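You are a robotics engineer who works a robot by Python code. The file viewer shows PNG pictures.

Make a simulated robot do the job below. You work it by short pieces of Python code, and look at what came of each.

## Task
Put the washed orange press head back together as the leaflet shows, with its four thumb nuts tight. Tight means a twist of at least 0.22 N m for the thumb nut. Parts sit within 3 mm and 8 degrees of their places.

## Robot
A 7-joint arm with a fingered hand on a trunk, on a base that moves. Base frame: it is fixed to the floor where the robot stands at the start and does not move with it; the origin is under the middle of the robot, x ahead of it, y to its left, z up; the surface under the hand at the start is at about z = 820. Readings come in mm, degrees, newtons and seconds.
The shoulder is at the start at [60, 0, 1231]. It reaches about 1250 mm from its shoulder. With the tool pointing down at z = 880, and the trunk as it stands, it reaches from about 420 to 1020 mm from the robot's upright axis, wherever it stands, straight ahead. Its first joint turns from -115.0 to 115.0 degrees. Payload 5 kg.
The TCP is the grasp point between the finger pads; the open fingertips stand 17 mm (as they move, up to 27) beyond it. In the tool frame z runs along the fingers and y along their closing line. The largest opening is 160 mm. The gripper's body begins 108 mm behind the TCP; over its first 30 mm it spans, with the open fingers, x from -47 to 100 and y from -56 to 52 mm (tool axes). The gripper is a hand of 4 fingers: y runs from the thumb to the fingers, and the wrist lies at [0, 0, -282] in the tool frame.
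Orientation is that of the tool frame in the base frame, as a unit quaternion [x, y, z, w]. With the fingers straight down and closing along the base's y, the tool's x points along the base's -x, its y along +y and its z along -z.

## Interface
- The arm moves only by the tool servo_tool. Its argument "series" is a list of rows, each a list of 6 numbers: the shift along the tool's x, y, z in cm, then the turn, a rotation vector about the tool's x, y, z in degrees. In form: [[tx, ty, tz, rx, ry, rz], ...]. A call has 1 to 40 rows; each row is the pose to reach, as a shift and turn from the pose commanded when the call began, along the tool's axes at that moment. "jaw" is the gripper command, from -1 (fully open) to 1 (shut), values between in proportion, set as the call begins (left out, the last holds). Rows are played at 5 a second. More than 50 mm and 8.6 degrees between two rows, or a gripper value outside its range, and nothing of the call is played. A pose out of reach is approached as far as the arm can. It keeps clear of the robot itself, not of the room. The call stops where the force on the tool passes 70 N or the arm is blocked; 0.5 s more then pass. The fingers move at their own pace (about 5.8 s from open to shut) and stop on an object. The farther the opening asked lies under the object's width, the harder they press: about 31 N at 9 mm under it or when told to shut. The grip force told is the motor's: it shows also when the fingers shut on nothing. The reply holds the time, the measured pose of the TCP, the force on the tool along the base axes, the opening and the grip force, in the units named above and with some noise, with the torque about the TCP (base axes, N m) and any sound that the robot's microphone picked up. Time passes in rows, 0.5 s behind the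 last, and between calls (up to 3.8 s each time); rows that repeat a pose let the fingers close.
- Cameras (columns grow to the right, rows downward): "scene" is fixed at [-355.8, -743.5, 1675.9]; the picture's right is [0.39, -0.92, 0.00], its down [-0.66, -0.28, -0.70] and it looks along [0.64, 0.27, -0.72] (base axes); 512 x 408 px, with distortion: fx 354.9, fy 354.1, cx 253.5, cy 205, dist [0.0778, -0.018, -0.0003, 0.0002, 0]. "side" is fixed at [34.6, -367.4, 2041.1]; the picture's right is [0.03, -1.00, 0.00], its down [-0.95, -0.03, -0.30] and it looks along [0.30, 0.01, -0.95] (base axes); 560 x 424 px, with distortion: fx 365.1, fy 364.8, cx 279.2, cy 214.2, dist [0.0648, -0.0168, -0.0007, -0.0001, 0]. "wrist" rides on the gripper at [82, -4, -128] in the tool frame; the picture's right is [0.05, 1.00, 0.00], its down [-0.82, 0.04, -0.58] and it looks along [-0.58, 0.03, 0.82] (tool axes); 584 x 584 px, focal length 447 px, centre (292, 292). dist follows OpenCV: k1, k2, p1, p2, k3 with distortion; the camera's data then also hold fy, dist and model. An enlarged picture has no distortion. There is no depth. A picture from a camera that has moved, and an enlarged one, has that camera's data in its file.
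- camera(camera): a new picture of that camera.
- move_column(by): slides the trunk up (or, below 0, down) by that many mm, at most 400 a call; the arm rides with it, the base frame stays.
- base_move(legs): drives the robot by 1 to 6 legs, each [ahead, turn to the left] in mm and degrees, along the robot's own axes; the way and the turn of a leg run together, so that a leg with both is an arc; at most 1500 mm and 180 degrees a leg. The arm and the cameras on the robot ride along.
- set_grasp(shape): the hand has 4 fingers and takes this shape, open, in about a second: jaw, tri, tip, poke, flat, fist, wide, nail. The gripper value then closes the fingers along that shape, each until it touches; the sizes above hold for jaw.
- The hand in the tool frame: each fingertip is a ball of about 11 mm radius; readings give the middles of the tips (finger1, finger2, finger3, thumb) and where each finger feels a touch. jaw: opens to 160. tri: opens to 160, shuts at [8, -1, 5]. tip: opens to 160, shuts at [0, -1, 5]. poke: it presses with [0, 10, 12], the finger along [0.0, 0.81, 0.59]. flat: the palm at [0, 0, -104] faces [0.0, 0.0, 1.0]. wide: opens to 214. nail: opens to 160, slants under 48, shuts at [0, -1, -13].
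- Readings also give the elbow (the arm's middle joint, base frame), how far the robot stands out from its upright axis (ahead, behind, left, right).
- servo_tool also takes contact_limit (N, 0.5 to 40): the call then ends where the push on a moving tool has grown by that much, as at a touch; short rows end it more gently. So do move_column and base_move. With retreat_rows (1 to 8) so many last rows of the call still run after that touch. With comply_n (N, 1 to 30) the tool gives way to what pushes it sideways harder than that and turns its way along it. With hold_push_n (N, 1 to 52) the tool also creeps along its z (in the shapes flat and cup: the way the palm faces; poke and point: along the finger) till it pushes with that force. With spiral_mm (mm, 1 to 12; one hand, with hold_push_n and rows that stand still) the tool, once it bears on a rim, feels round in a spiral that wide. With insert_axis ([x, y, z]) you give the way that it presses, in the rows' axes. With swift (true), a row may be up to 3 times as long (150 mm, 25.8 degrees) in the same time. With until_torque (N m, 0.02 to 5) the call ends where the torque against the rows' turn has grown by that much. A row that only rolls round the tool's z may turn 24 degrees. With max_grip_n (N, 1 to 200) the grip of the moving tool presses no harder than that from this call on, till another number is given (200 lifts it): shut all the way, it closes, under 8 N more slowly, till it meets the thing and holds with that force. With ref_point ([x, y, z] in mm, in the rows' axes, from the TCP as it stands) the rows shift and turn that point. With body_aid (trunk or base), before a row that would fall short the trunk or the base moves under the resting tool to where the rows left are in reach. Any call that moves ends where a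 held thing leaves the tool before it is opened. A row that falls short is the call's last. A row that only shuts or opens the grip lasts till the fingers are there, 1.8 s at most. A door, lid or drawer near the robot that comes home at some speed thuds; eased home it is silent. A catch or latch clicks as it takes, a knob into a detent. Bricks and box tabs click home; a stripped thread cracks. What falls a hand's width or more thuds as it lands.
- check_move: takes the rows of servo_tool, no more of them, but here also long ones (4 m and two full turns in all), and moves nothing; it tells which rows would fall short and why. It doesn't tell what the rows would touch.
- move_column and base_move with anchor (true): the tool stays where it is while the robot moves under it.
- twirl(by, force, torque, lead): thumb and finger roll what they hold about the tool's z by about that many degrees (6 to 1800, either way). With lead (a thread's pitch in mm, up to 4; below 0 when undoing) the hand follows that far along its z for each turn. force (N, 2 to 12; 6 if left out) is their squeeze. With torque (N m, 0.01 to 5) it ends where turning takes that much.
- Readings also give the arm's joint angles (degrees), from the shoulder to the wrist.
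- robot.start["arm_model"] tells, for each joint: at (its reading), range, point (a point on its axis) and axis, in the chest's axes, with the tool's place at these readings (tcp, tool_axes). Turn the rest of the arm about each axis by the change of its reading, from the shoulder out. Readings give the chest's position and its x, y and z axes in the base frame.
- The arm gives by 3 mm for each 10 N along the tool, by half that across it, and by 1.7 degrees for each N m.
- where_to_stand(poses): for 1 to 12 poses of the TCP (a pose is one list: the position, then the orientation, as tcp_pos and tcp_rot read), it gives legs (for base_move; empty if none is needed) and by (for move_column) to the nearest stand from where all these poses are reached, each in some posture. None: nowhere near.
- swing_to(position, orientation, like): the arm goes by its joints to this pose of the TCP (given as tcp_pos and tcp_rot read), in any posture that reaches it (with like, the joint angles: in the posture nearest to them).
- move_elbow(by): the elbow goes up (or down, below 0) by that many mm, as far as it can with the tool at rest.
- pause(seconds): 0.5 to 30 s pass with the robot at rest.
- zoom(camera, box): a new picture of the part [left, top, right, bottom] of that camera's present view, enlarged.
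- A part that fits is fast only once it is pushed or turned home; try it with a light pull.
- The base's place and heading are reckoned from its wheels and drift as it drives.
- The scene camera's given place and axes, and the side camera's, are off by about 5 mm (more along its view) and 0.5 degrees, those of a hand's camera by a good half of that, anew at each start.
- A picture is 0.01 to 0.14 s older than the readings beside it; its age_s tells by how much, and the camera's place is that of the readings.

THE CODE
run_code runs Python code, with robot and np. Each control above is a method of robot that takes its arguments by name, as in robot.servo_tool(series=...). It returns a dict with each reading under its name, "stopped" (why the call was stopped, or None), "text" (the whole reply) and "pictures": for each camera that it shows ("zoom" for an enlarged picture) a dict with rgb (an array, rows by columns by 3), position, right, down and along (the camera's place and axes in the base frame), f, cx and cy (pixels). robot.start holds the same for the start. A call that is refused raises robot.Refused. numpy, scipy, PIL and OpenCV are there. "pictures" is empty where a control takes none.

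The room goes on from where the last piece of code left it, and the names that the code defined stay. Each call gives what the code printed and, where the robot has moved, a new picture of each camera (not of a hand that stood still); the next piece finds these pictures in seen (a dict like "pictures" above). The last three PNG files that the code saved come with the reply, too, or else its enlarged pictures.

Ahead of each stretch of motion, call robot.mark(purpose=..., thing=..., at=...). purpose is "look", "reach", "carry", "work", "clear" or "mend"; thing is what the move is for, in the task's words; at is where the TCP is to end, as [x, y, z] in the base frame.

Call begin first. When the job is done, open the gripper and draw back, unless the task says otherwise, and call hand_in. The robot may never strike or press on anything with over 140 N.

Request:
begin()

```text
The code runs in /workdir/runs/start0.
time: 0.0
tcp_pos: [633.8, 74.2, 1139.9]
tcp_rot: [0.0, 1.0, 0.0, 0.0]
ft_force: [-0.6, -0.6, 0.0]
wrist_torque: [0.01, -0.01, -0.01]
gripper_width: 159.8
grasp_force: 0.1
shape: jaw
fingertips: [[30.1, 90.3, 7.2], [0.1, 90.0, 8.3], [-29.8, 90.3, 7.0], [-0.2, -90.8, 4.0]]
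joint angles: [18.4, 21.3, 31.1, 112.0, -14.1, 50.4, -70.0]
elbow: [271.1, -47.6, 1680.4]
trunk travel left (down, up): [-586.0, 404.0]
robot x, y, heading: [-0.4, 3.5, 0.1]
stands out: [699.0, 310.0, 350.0, 350.0]
chest position: [0.8, -0.2, 1230.7]
chest axes: [[1.0, 0.0, -0.0001], [0.0, 1.0, -0.0001], [0.0001, 0.0001, 1.0]]
at 0 s; pictures: scene, wrist, side
```

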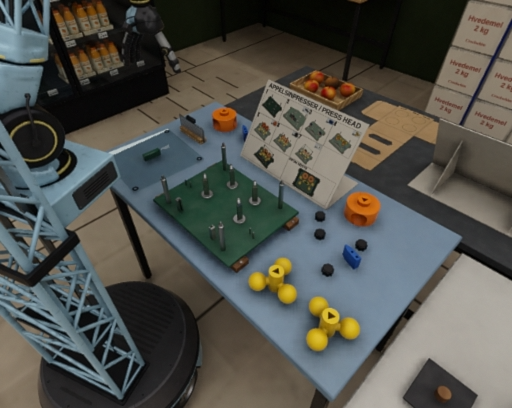

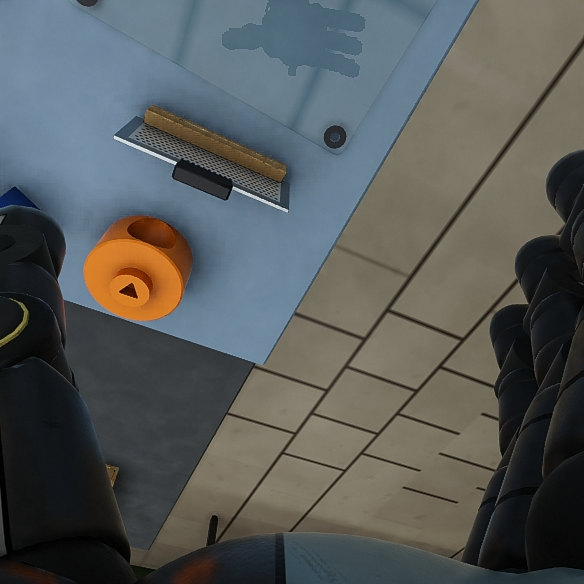

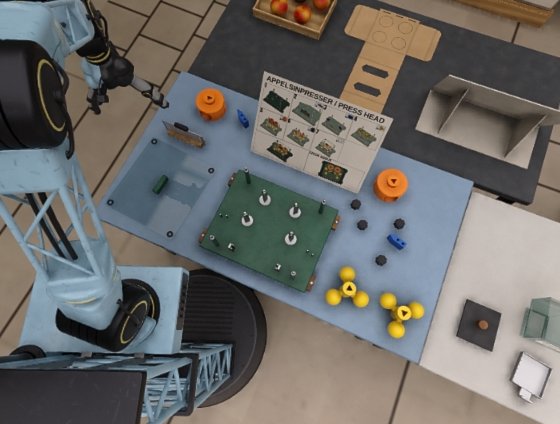

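```python
from PIL import Image
import os
def save(p,name,scale=1):
    im=Image.fromarray(p['rgb'] if isinstance(p,dict) else p)
    if scale!=1: im=im.resize((int(im.width*scale),int(im.height*scale)),Image.LANCZOS)
    im.save(name)
r=robot.zoom(camera='scene',box=[245,75,375,205]); p=r['pictures']['zoom']; print(p['rgb'].shape, {k:v for k,v in p.items() if k!='rgb'})
save(p,'a.png')
r=robot.zoom(camera='side',box=[245,60,400,200]); p=r['pictures']['zoom']; save(p,'b.png')
print(robot.start.keys()); print(robot.start['arm_model'])
for k,v in robot.start['pictures'].items(): print(k,{a:b for a,b in v.items() if a!='rgb'})
```

```text
(410, 512, 3) {'position': array([-355.8, -743.5, 1675.9]), 'right': array([ 0.3933, -0.9194,  0.    ]), 'down': array([-0.6575, -0.2813, -0.699 ]), 'along': array([ 0.6427,  0.2749, -0.7151]), 'f': 1127.4, 'cx': 78.1, 'cy': 409.5, 'age_s': 0.044}
dict_keys(['stopped', 'text', 'time', 'tcp_pos', 'tcp_rot', 'ft_force', 'wrist_torque', 'gripper_width', 'grasp_force', 'shape', 'fingertips', 'joint angles', 'elbow', 'trunk travel left (down, up)', 'robot x, y, heading', 'stands out', 'chest position', 'chest axes', 'pictures', 'arm_model'])
{'at': [18.36, 21.31, 31.08, 112.0, -14.08, 50.39, -69.96], 'range': [[-112.0, 112.0], [-18.0, 155.0], [-147.0, 147.0], [2.0, 147.0], [-164.0, 164.0], [-115.0, 115.0], [-172.0, 172.0]], 'point': [[59.9, -0.1, -99.9], [59.9, -0.1, 0.1], [111.5, -17.2, 139.6], [271.8, -47.0, 451.7], [407.2, -8.7, 390.0], [634.0, 74.0, 190.3], [634.0, 74.0, 120.3]], 'axis': [[0.0001, 0.0001, -1.0], [0.3151, 0.9491, 0.0001], [0.3448, -0.1145, 0.9317], [-0.1866, 0.9643, 0.1876], [0.7238, 0.2641, -0.6375], [-0.3426, 0.9395, 0.0002], [0.0, 0.0002, -1.0]], 'slides': [False, False, False, False, False, False, False], 'tcp': [634.0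, 74.1, -91.5], 'tool_axes': [[-1.0, 0.0, 0.0], [0.0, 1.0, 0.0002], [0.0, 0.0002, -1.0]]}
scene {'position': array([-355.8, -743.5, 1675.9]), 'right': array([ 0.3933, -0.9194,  0.    ]), 'down': array([-0.6575, -0.2813, -0.699 ]), 'along': array([ 0.6427,  0.2749, -0.7151]), 'f': 354.9, 'cx': 253.5, 'cy': 205.0, 'fy': 354.1, 'dist': array([ 0.0778, -0.018 , -0.0003,  0.0002,  0.    ]), 'model': 'radial', 'age_s': 0.044}
wrist {'position': array([ 553.9,   69.3, 1266.8]), 'right': array([-0.0517,  0.9987,  0.0015]), 'down': array([0.816 , 0.0413, 0.5765]), 'along': array([ 0.5758,  0.031 , -0.8171]), 'f': 446.6, 'cx': 292.0, 'cy': 292.0, 'age_s': 0.039}
side {'position': array([  34.6, -367.4, 2041.1]), 'right': array([ 0.0317, -0.9995,  0.    ]), 'down': array([-0.9537, -0.0302, -0.2992]), 'along': array([ 0.2991,  0.0095, -0.9542]), 'f': 365.1, 'cx': 279.2, 'cy': 214.2, 'fy': 364.8, 'dist': array([ 0.0648, -0.0168, -0.0007, -0.0001,  0.    ]), 'model': 'radial', 'age_s': 0.02}
at 0 s; pictures: a.png, b.png
```

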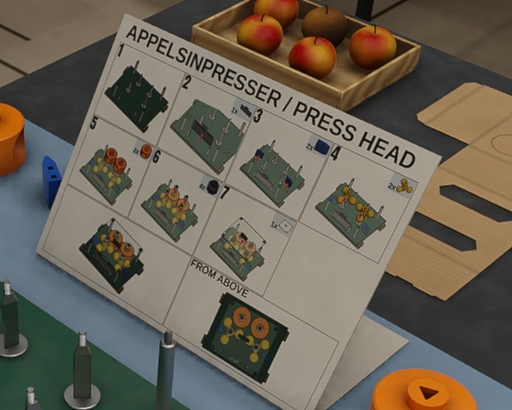

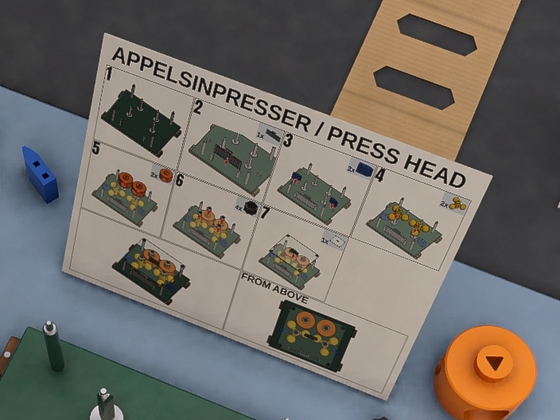

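```python
def zoom(cam,box,name=None,scale=1):
    r=robot.zoom(camera=cam,box=[float(x) for x in box]); p=r['pictures']['zoom']
    if name: save(p,name,scale)
    return p
zoom('scene',[250,88,320,144],'a.png',2)
zoom('scene',[295,110,365,166],'b.png',2)
zoom('scene',[245,118,325,182],'c.png',2)
```

```text
at 0 s; pictures: a.png, b.png, c.png
```

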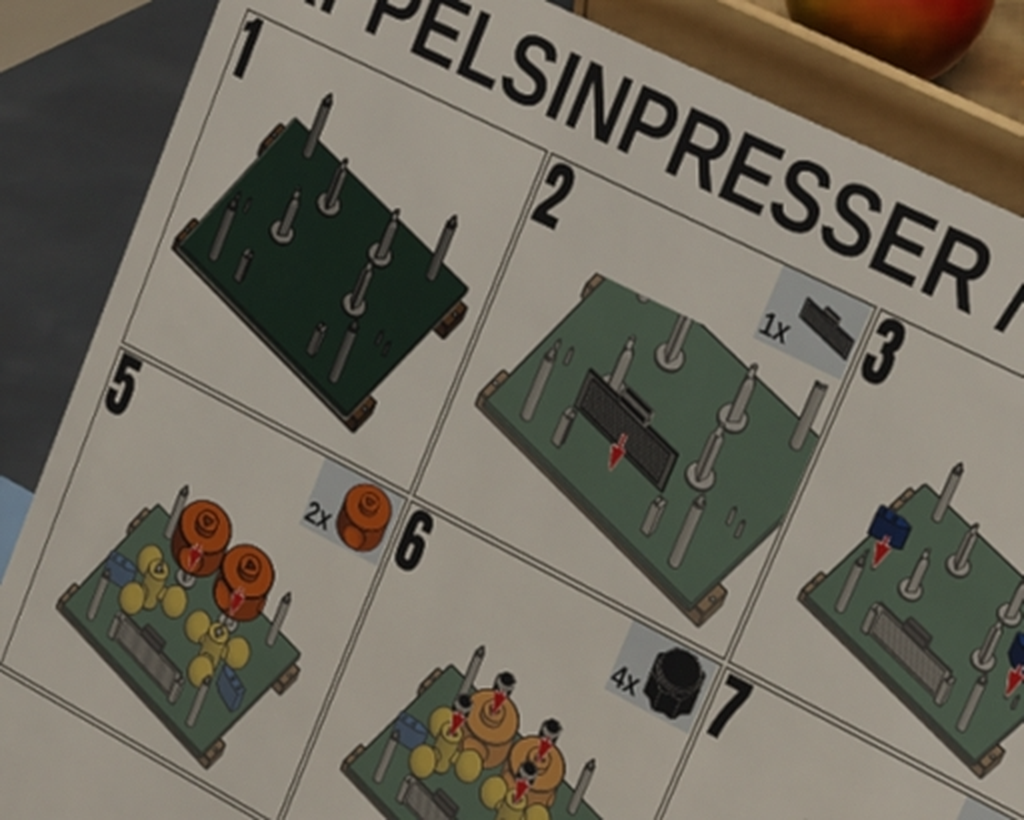

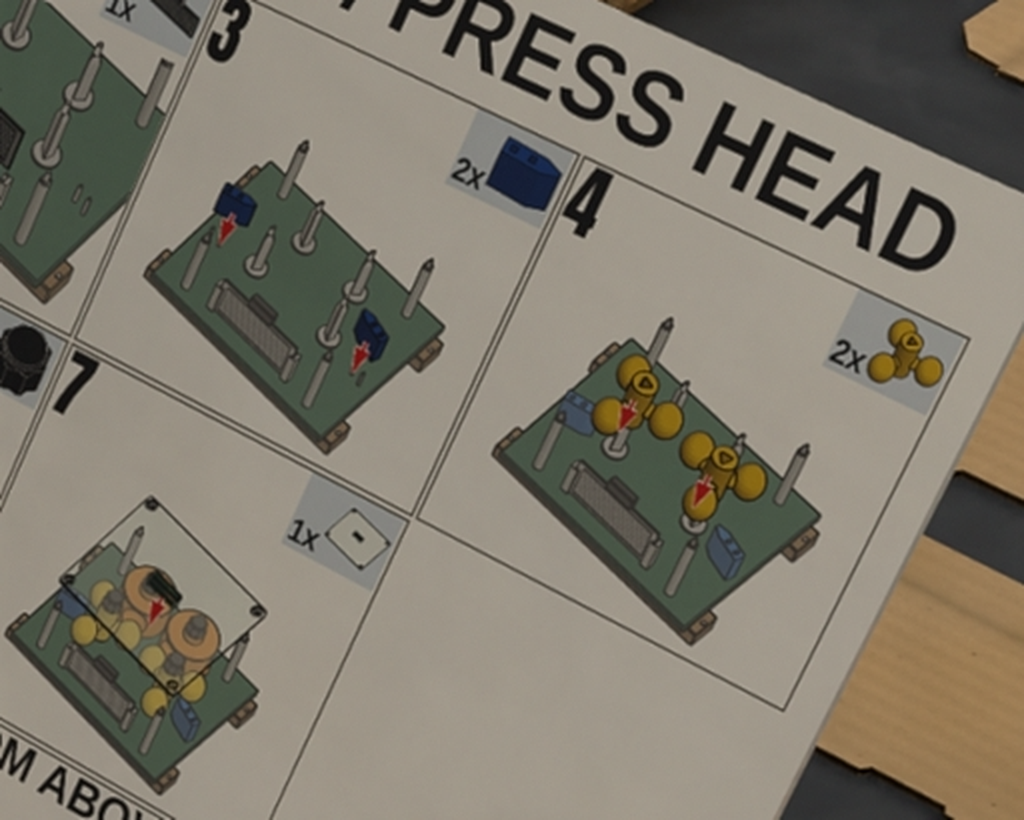

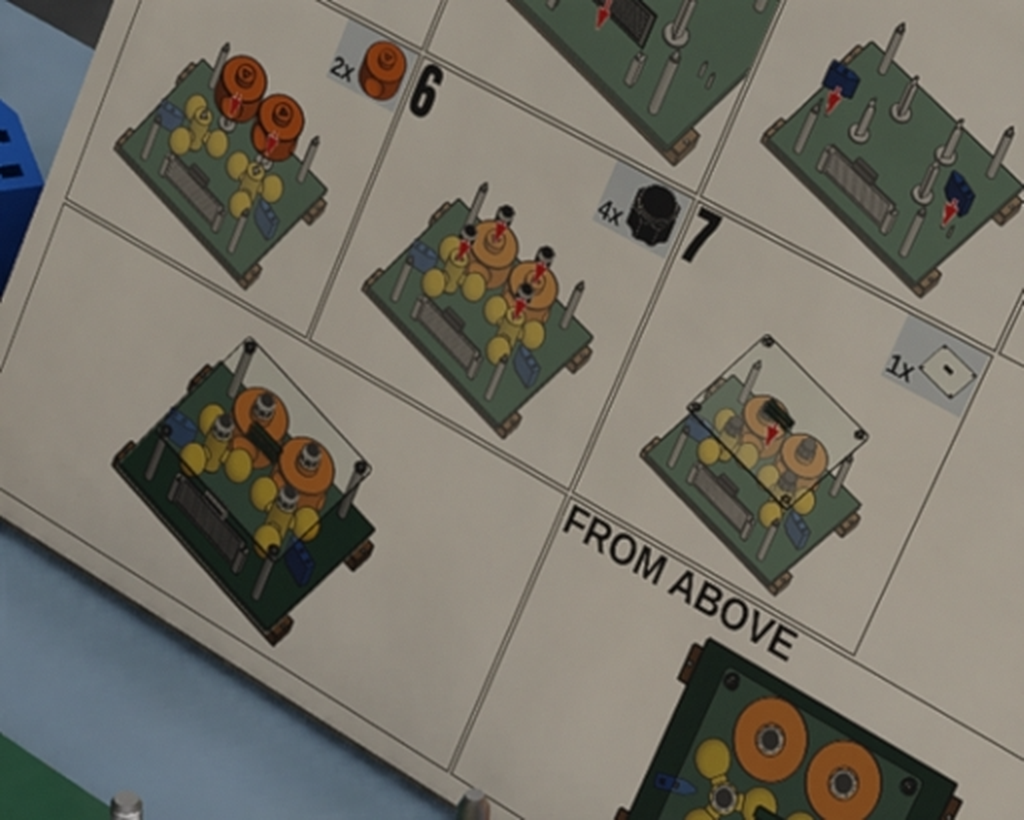

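```python
zoom('scene',[285,160,335,200],'a.png',2)
zoom('side',[310,153,360,191],'b.png',2)
zoom('side',[190,160,350,300],'c.png',2)
```

```text
at 0 s; pictures: a.png, b.png, c.png
```

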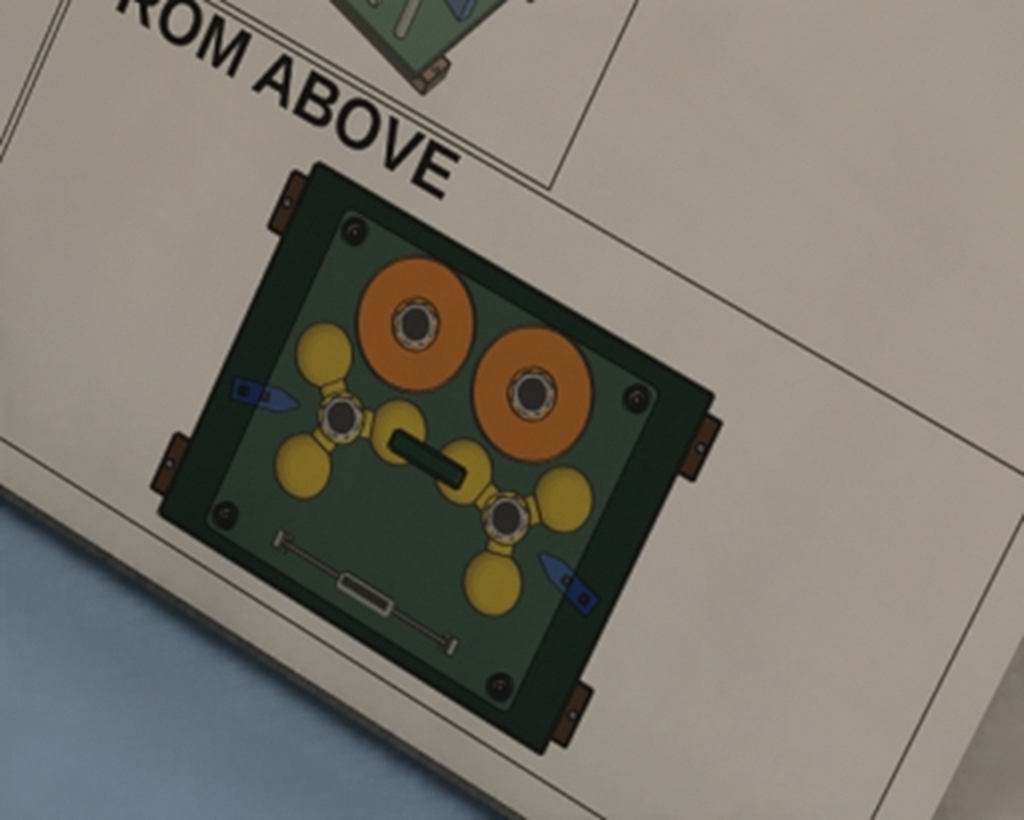

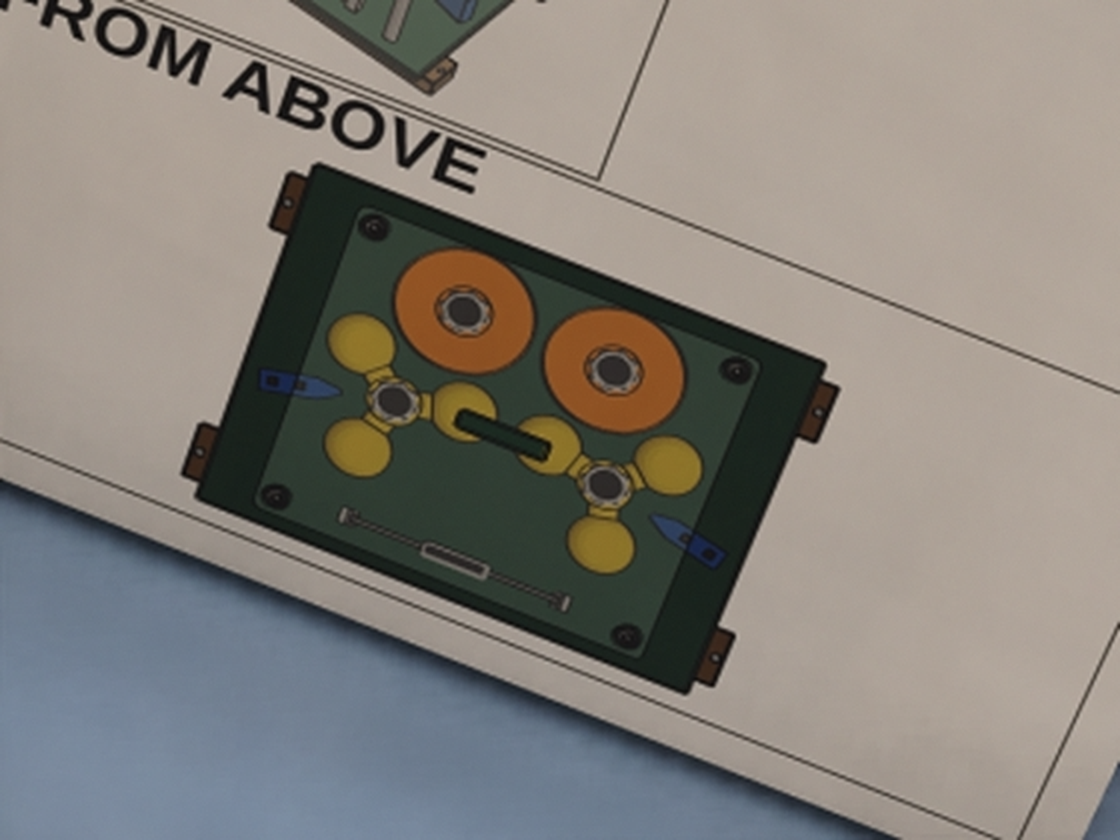

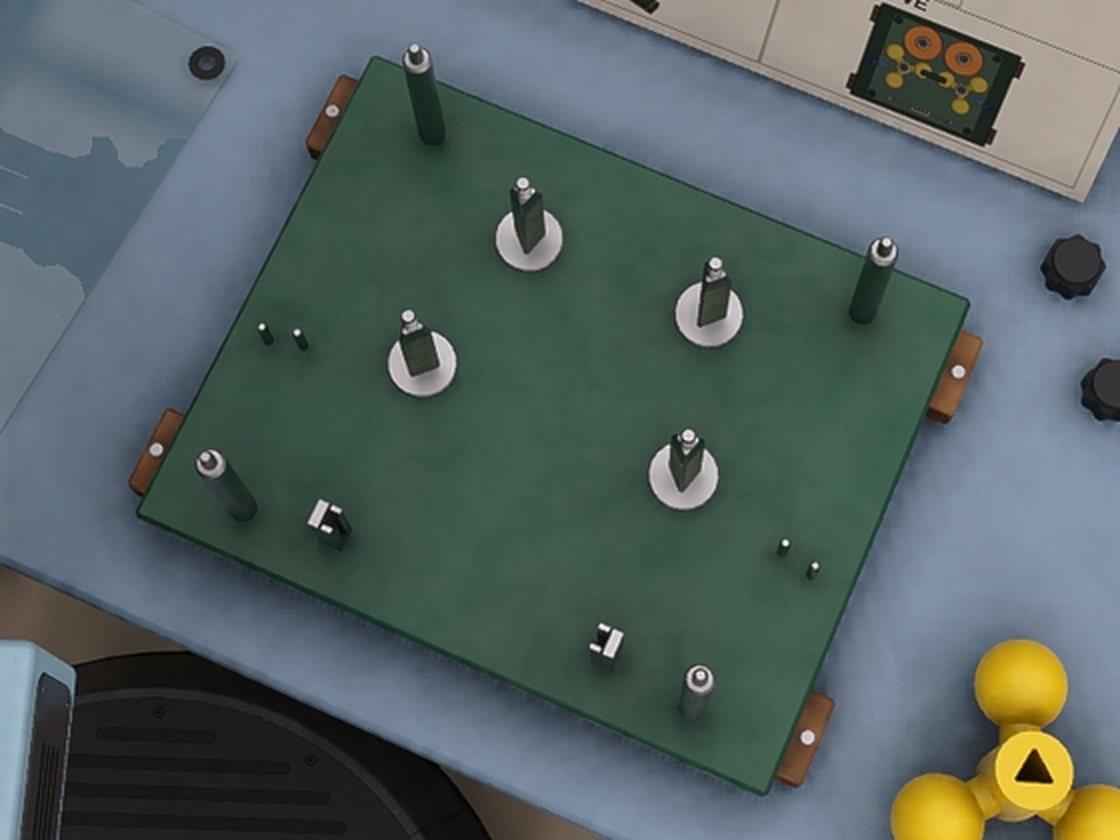

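```python
zoom('side',[315,255,435,345],'a.png',2)
zoom('side',[335,160,455,270],'b.png',2)
zoom('side',[145,80,265,170],'c.png',2)
```

```text
at 0 s; pictures: a.png, b.png, c.png
```

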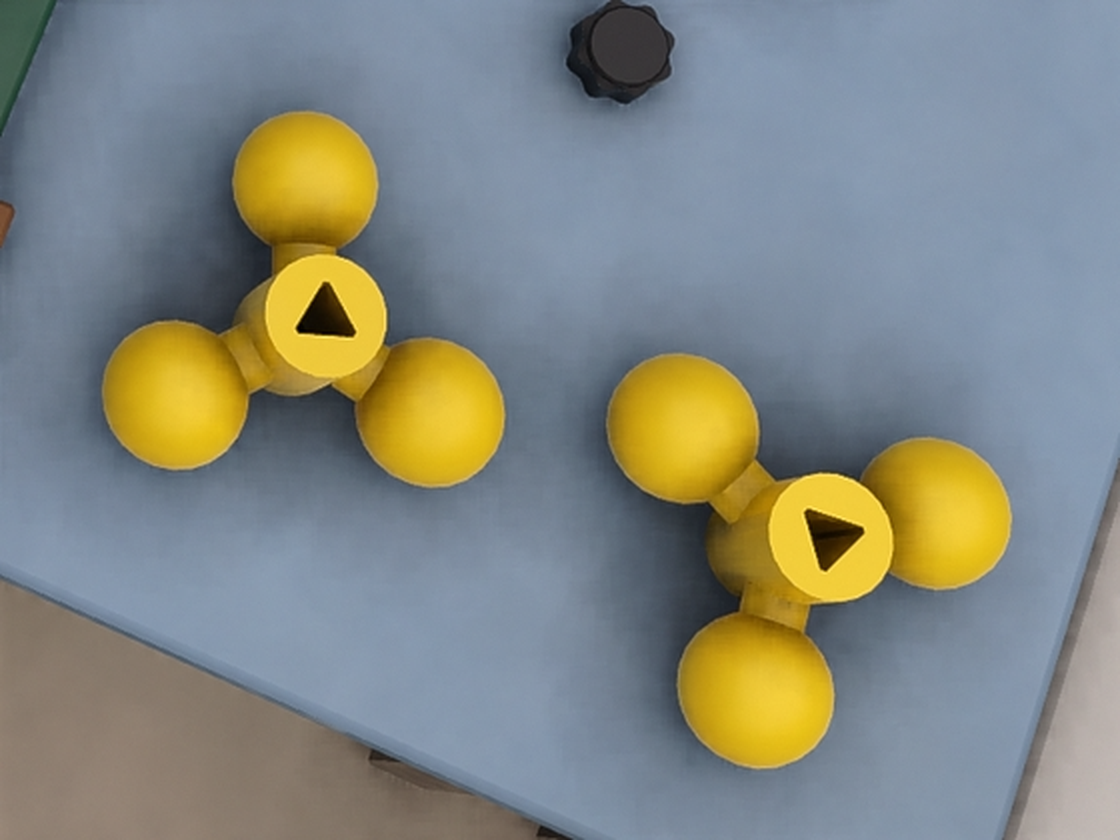

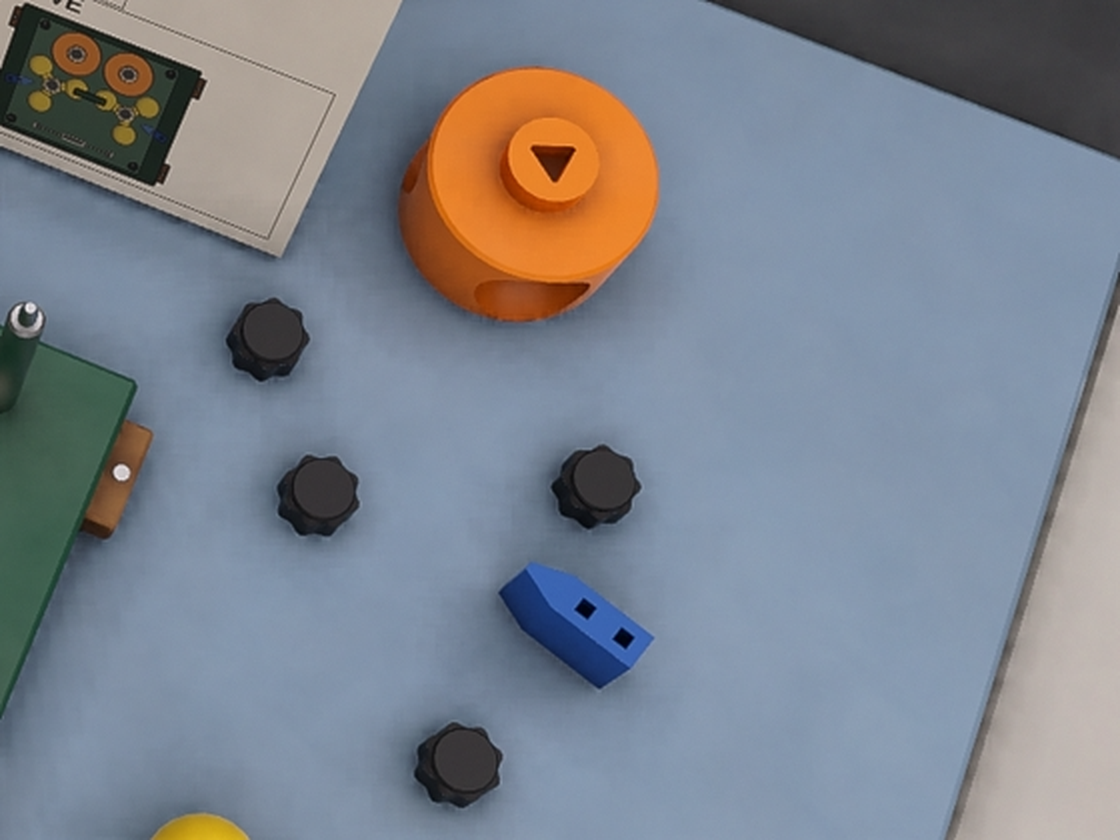

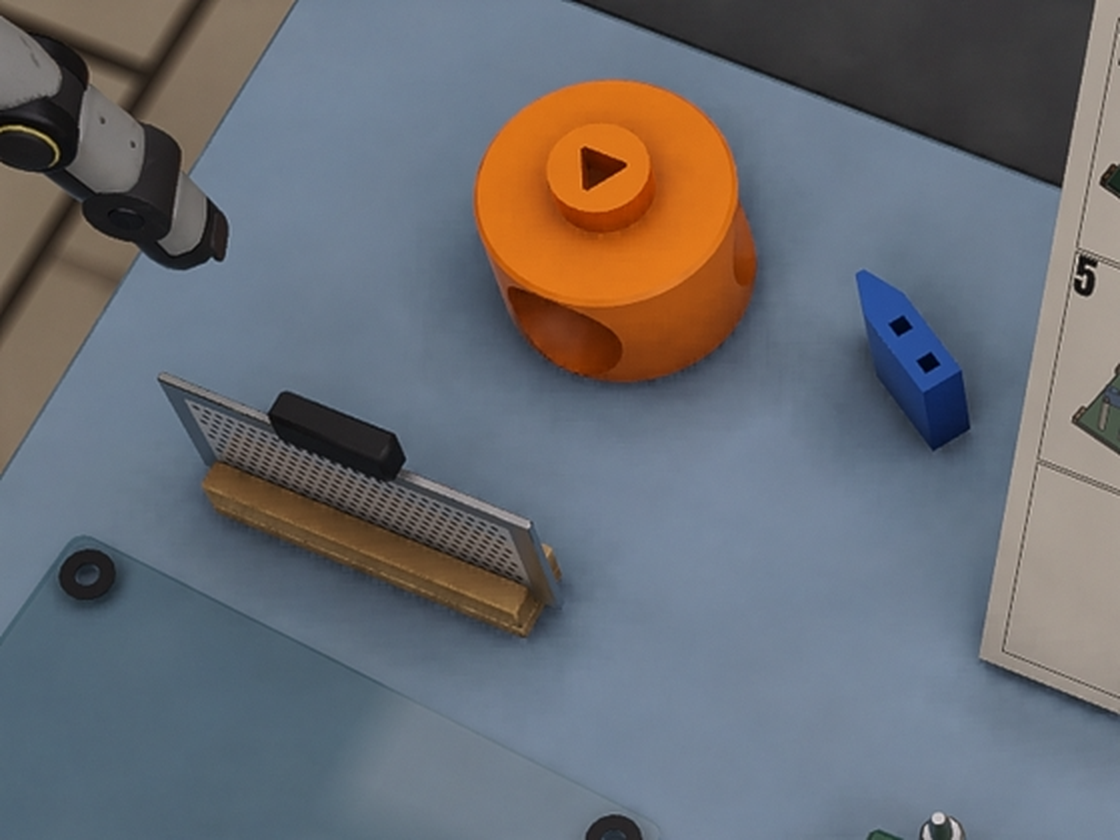

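```python
zoom('scene',[240,250,370,355],'a.png',2)
zoom('scene',[290,185,410,281],'b.png',2)
zoom('scene',[145,135,305,275],'c.png',2)
```

```text
at 0 s; pictures: a.png, b.png, c.png
```

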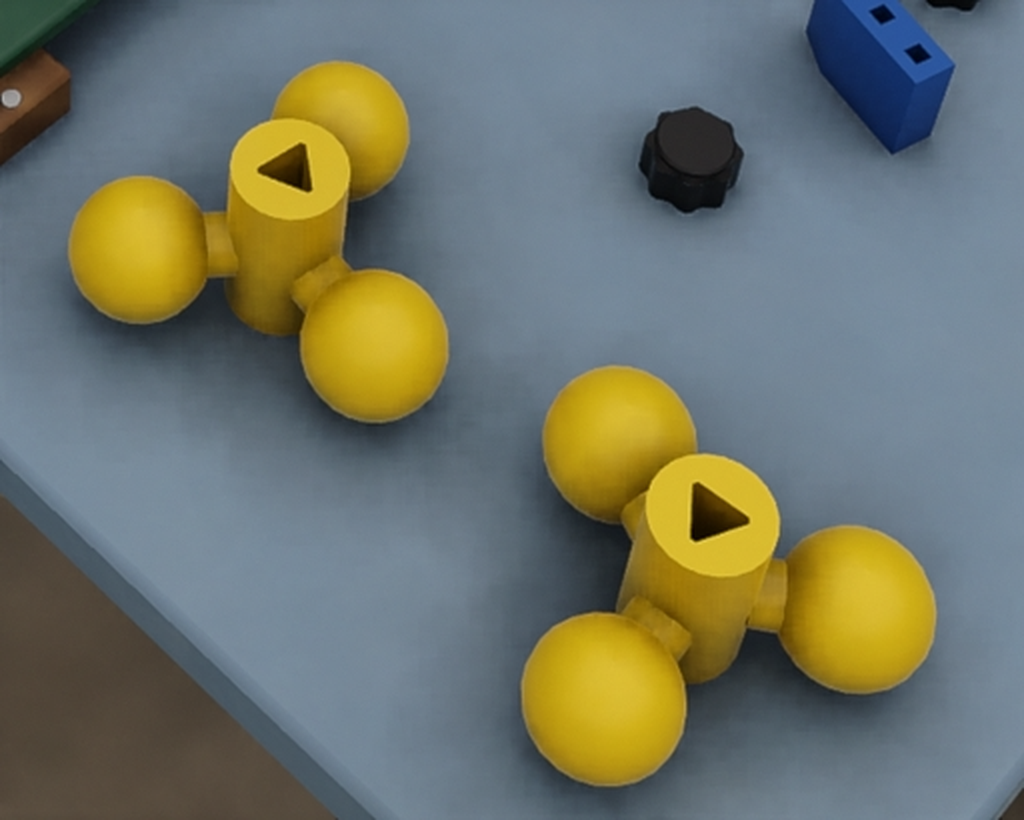

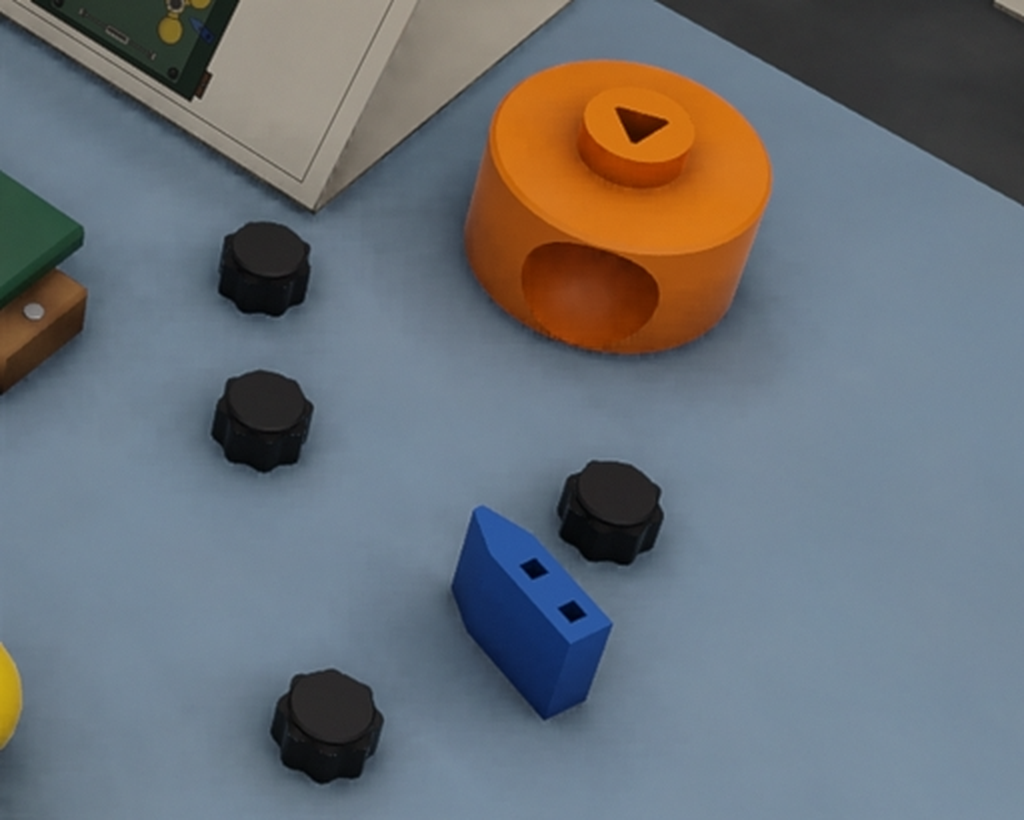

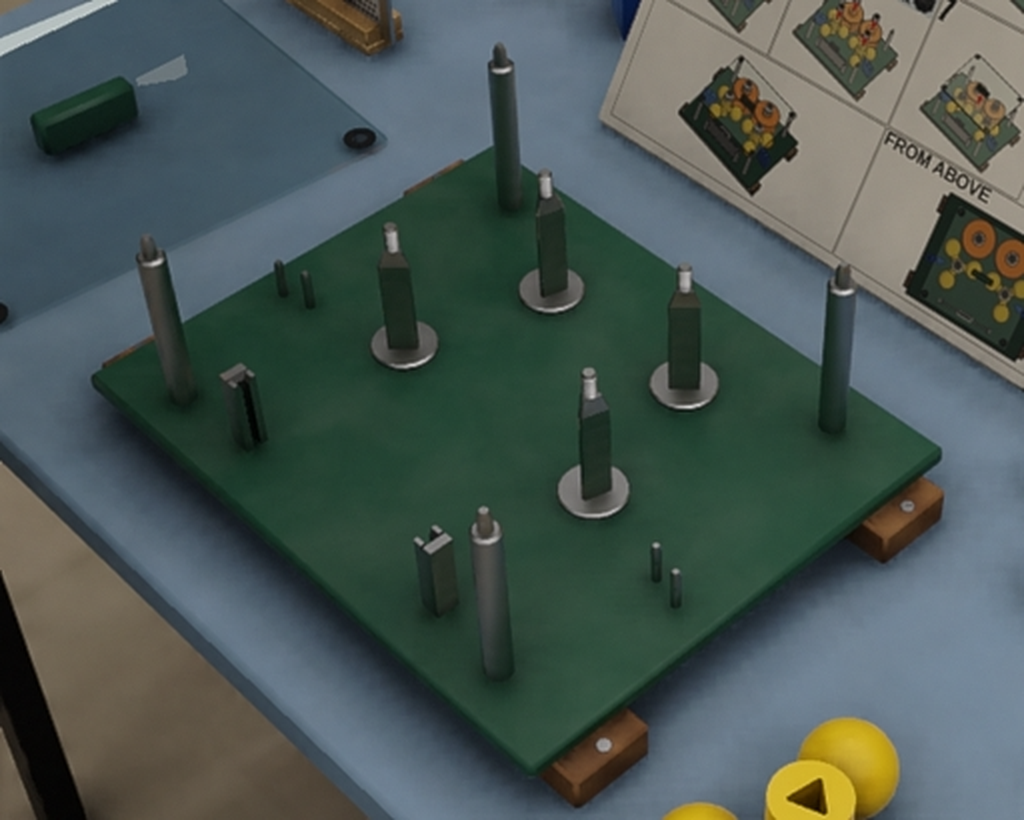

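```python
zoom('scene',[170,95,255,163],'a.png',2)
zoom('scene',[100,115,215,207],'b.png',2)
zoom('side',[95,125,235,245],'c.png',2)
```

```text
at 0 s; pictures: a.png, b.png, c.png
```

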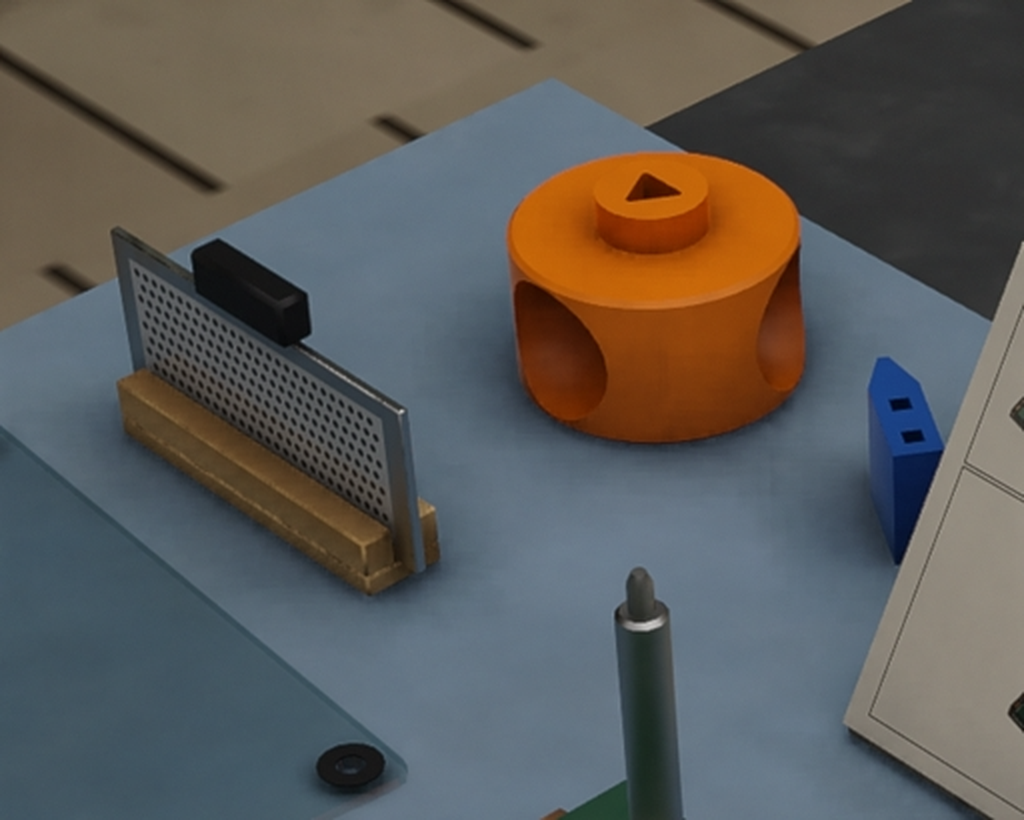

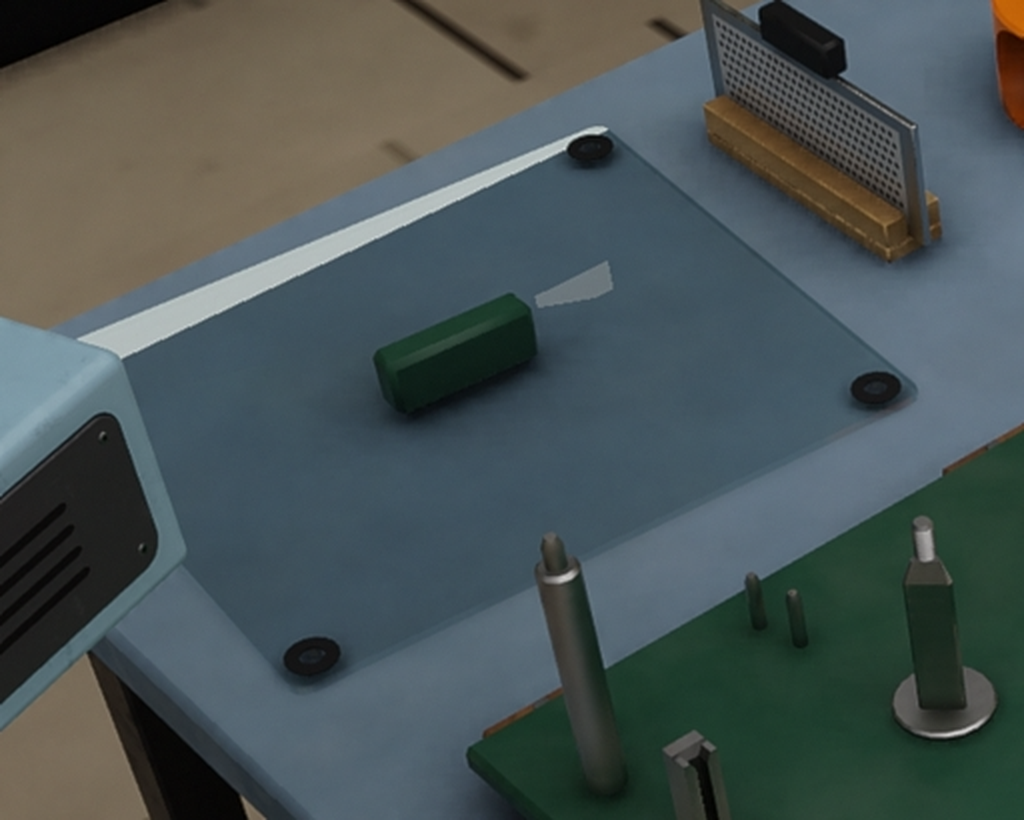

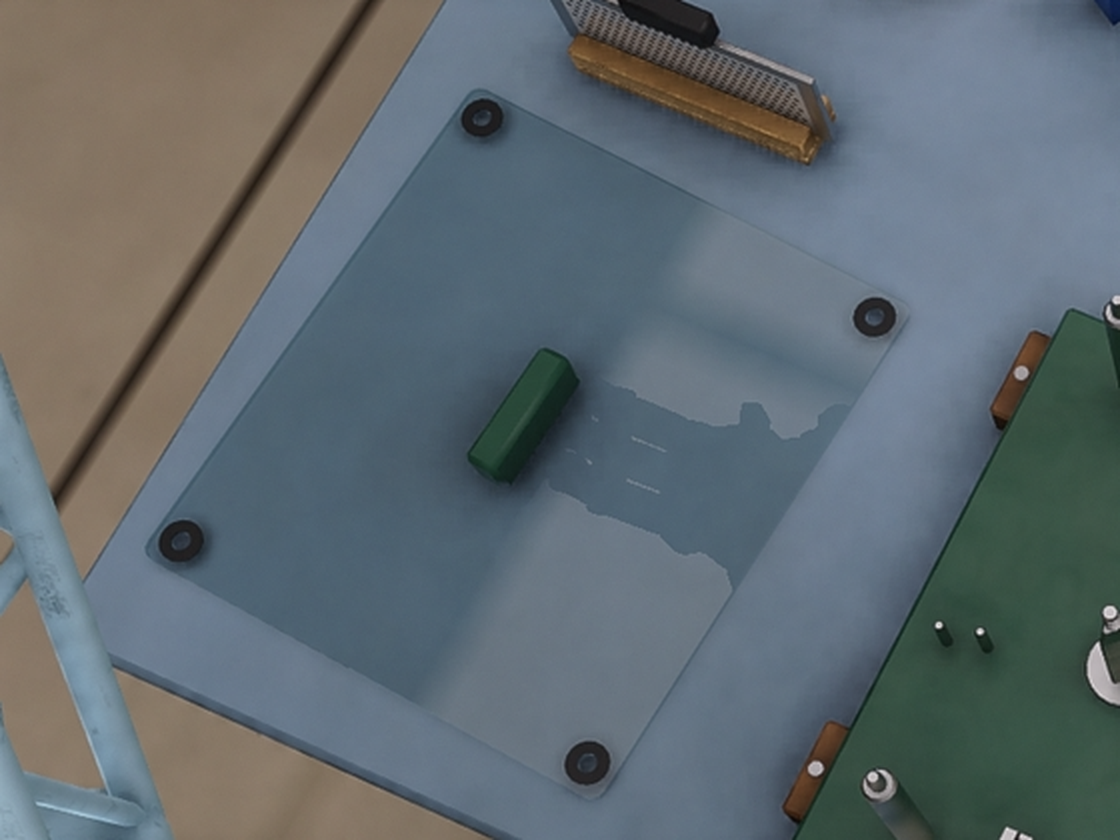

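```python
import cv2
from scipy.spatial.transform import Rotation as Rot, Slerp
from scipy.optimize import least_squares
np.set_printoptions(precision=2,suppress=True,linewidth=160)
def camR(p):
    M=np.array([p['right'],p['down'],p['along']],float).T
    U,_,Vt=np.linalg.svd(M); return U@Vt
def ray(p,u,v):
    d=camR(p)@np.array([(u-p['cx'])/p['f'],(v-p['cy'])/p.get('fy',p['f']),1.]); return np.array(p['position'],float),d/np.linalg.norm(d)
def onz(p,u,v,z):
    o,d=ray(p,u,v); return o+d*(z-o[2])/d[2]
def proj(p,X):
    X=np.asarray(X,float); c=(X-np.array(p['position']))@camR(p)
    x=c[...,0]/c[...,2]; y=c[...,1]/c[...,2]
    if 'dist' in p:
        k1,k2,p1,p2,k3=p['dist']; r2=x*x+y*y; s=1+k1*r2+k2*r2**2+k3*r2**3
        x,y=x*s+2*p1*x*y+p2*(r2+2*x*x), y*s+p1*(r2+2*y*y)+2*p2*x*y
    return np.stack([p['cx']+p['f']*x,p['cy']+p.get('fy',p['f'])*y],-1)
def tri(obs):
    A=np.zeros((3,3));b=np.zeros(3);rs=[]
    for p,u,v in obs:
        o,d=ray(p,u,v);M=np.eye(3)-np.outer(d,d);A+=M;b+=M@o;rs.append((M,o))
    X=np.linalg.solve(A,b); return X,[round(float(np.linalg.norm(M@(X-o))),2) for M,o in rs]
sd=zoom('side',[190,160,350,300]); sc=zoom('scene',[145,135,305,275])
pts={'postBL':((416,50),(499,46)),'postBR':((885,243),(843,267)),'postFL':((206,457),(147,238)),'postFR':((701,673),(484,511)),
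'sBL':((522,183),(545,174)),'sBR':((715,263),(685,268)),'sFL':((408,316),(390,228)),'sFR':((688,436),(589,373)),
'pL1':((262,326),(279,262)),'pL2':((297,332),(306,273)),'pR2':((786,542),(656,545)),'pR1':((816,565),(676,571)),
'cBR':((958,372),(907,506)),'cFR':((807,737),(604,745))}
for k,(a,b) in pts.items(): print(k,*tri([(sd,a[0]/2,a[1]/2),(sc,b[0]/2,b[1]/2)]))
sd=zoom('side',[315,255,435,345]); sc=zoom('scene',[240,250,370,355])
for k,(a,b) in {'y1':((326,315),(290,168)),'y2':((831,537),(712,514)),'n4':((628,47),(696,142))}.items(): print(k,*tri([(sd,a[0]/2,a[1]/2),(sc,b[0]/2,b[1]/2)]))
sd=zoom('side',[335,160,455,270]); sc=zoom('scene',[290,185,410,281])
for k,(a,b) in {'oR':((554,159),(639,124)),'n1':((273,331),(268,249)),'n2':((325,487),(266,401)),'n3':((604,479),(617,493)),'n4':((465,759),(333,707)),'bh1':((585,608),(534,568)),'bh2':((623,638),(572,611)),'bbot':((600,688),(546,718))}.items(): print(k,*tri([(sd,a[0]/2,a[1]/2),(sc,b[0]/2,b[1]/2)]))
sd=zoom('side',[145,80,265,170]); sc=zoom('scene',[170,95,255,163])
for k,(a,b) in {'oL':((598,167),(651,189)),'bh1':((901,326),(900,404)),'bh2':((928,362),(913,436)),'sv1':((161,376),(116,230)),'sv2':((528,523),(403,410)),'table':((0,0),(552,78))}.items(): print(k,*tri([(sd,a[0]/2,a[1]/2),(sc,b[0]/2,b[1]/2)]))
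sd=zoom('side',[95,125,235,245]); sc=zoom('scene',[100,115,215,207])
for k,(a,b) in {'g1':((482,117),(590,148)),'g2':((874,316),(876,387)),'g3':((587,762),(312,656))}.items(): print(k,*tri([(sd,a[0]/2,a[1]/2),(sc,b[0]/2,b[1]/2)]))
```

```text
postBL [ 533.47 -245.7   945.63] [2.85, 2.85]
postBR [ 429.56 -500.25  945.45] [2.3, 2.3]
postFL [ 302.03 -152.12  948.41] [3.38, 3.38]
postFR [ 198.24 -406.83  950.89] [2.07, 2.07]
sBL [ 469.38 -305.18  915.63] [2.88, 2.88]
sBR [ 425.55 -411.58  916.87] [2.46, 2.46]
sFL [ 390.3  -247.51  917.9 ] [3.01, 3.01]
sFR [ 327.62 -399.07  920.3 ] [2.65, 2.65]
pL1 [ 403.01 -157.75  850.9 ] [3.25, 3.25]
pL2 [ 399.82 -178.15  851.9 ] [3.34, 3.34]
pR2 [ 285.7  -455.36  855.18] [1.93, 1.93]
pR1 [ 273.35 -471.89  855.56] [1.96, 1.96]
cBR [ 397.94 -557.63  814.81] [1.97, 1.97]
cFR [ 184.65 -470.69  817.74] [2.1, 2.1]
y1 [ 164.88 -586.04  867.93] [1.66, 1.66]
y2 [  97.32 -750.9   868.72] [1.33, 1.33]
n4 [ 270.2  -708.3   812.01] [1.77, 1.77]
oR [ 539.38 -749.51  861.2 ] [1.41, 1.41]
n1 [ 471.14 -630.22  808.17] [1.54, 1.54]
n2 [ 395.54 -651.05  809.01] [1.04, 1.04]
n3 [ 403.61 -779.53  808.61] [1.26, 1.26]
n4 [ 271.49 -708.74  810.27] [1.51, 1.51]
bh1 [ 335.89 -758.43  835.52] [1.54, 1.54]
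bh2 [ 322.71 -774.18  835.85] [1.52, 1.52]
bbot [ 309.64 -777.02  791.58] [1.53, 1.53]
oL [859.2  -80.69 852.01] [3.53, 3.53]
bh1 [ 806.31 -203.13  825.23] [2.88, 2.88]
bh2 [ 790.17 -215.17  825.15] [3.01, 3.01]
sv1 [757.94  82.31 852.9 ] [4.21, 4.21]
sv2 [696.2  -68.56 854.81] [3.68, 3.68]
table [1038.5   147.26  752.74] [80.0, 80.0]
g1 [706.74 126.97 784.45] [4.08, 4.08]
g2 [592.95 -98.4  788.23] [3.42, 3.42]
g3 [343.16  23.22 793.24] [3.47, 3.47]
at 0 s; pictures: 026_zoom.png, 027_zoom.png, 028_zoom.png
```

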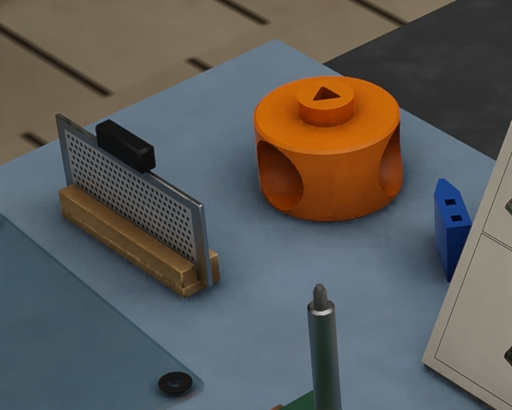

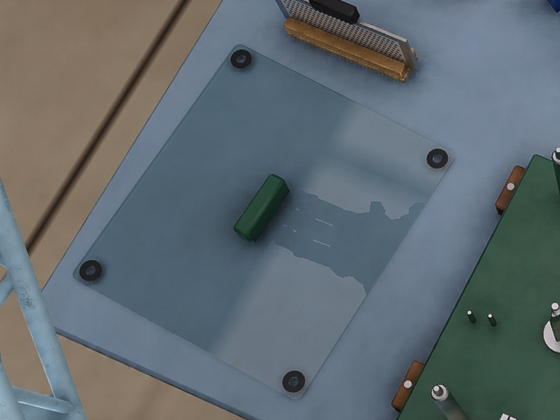

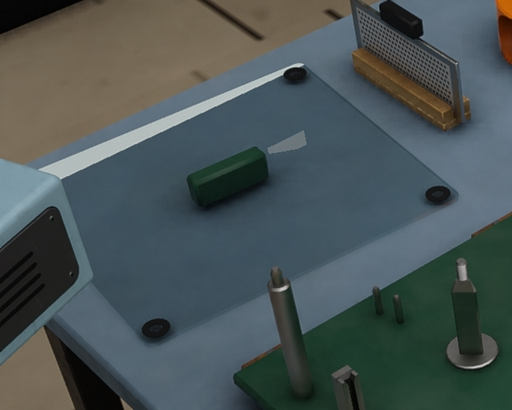

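```python
W0a=zoom('wrist',[105,70,305,270],'a.png',2)
W0b=zoom('wrist',[75,205,200,330],'b.png',2)
W0c=zoom('wrist',[0,0,360,360],'c.png',2)
print({a:b for a,b in W0a.items() if a!='rgb'})
print({a:b for a,b in W0b.items() if a!='rgb'})
print({a:b for a,b in W0c.items() if a!='rgb'})
r=robot.camera(camera='wrist'); print(r.keys(), r['text'])
```

```text
{'position': array([ 553.9,   69.3, 1266.8]), 'right': array([-0.05,  1.  ,  0.  ]), 'down': array([0.82, 0.04, 0.58]), 'along': array([ 0.58,  0.03, -0.82]), 'f': 1303.9, 'cx': 546.0, 'cy': 648.2, 'age_s': 0.039}
{'position': array([ 553.9,   69.3, 1266.8]), 'right': array([-0.05,  1.  ,  0.  ]), 'down': array([0.82, 0.04, 0.58]), 'along': array([ 0.58,  0.03, -0.82]), 'f': 2086.3, 'cx': 1013.8, 'cy': 406.5, 'age_s': 0.039}
{'position': array([ 553.9,   69.3, 1266.8]), 'right': array([-0.05,  1.  ,  0.  ]), 'down': array([0.82, 0.04, 0.58]), 'along': array([ 0.58,  0.03, -0.82]), 'f': 724.4, 'cx': 473.7, 'cy': 473.7, 'age_s': 0.039}
dict_keys(['stopped', 'text', 'taken', 'pictures']) taken
at 0 s; pictures: a.png, b.png, c.png
```

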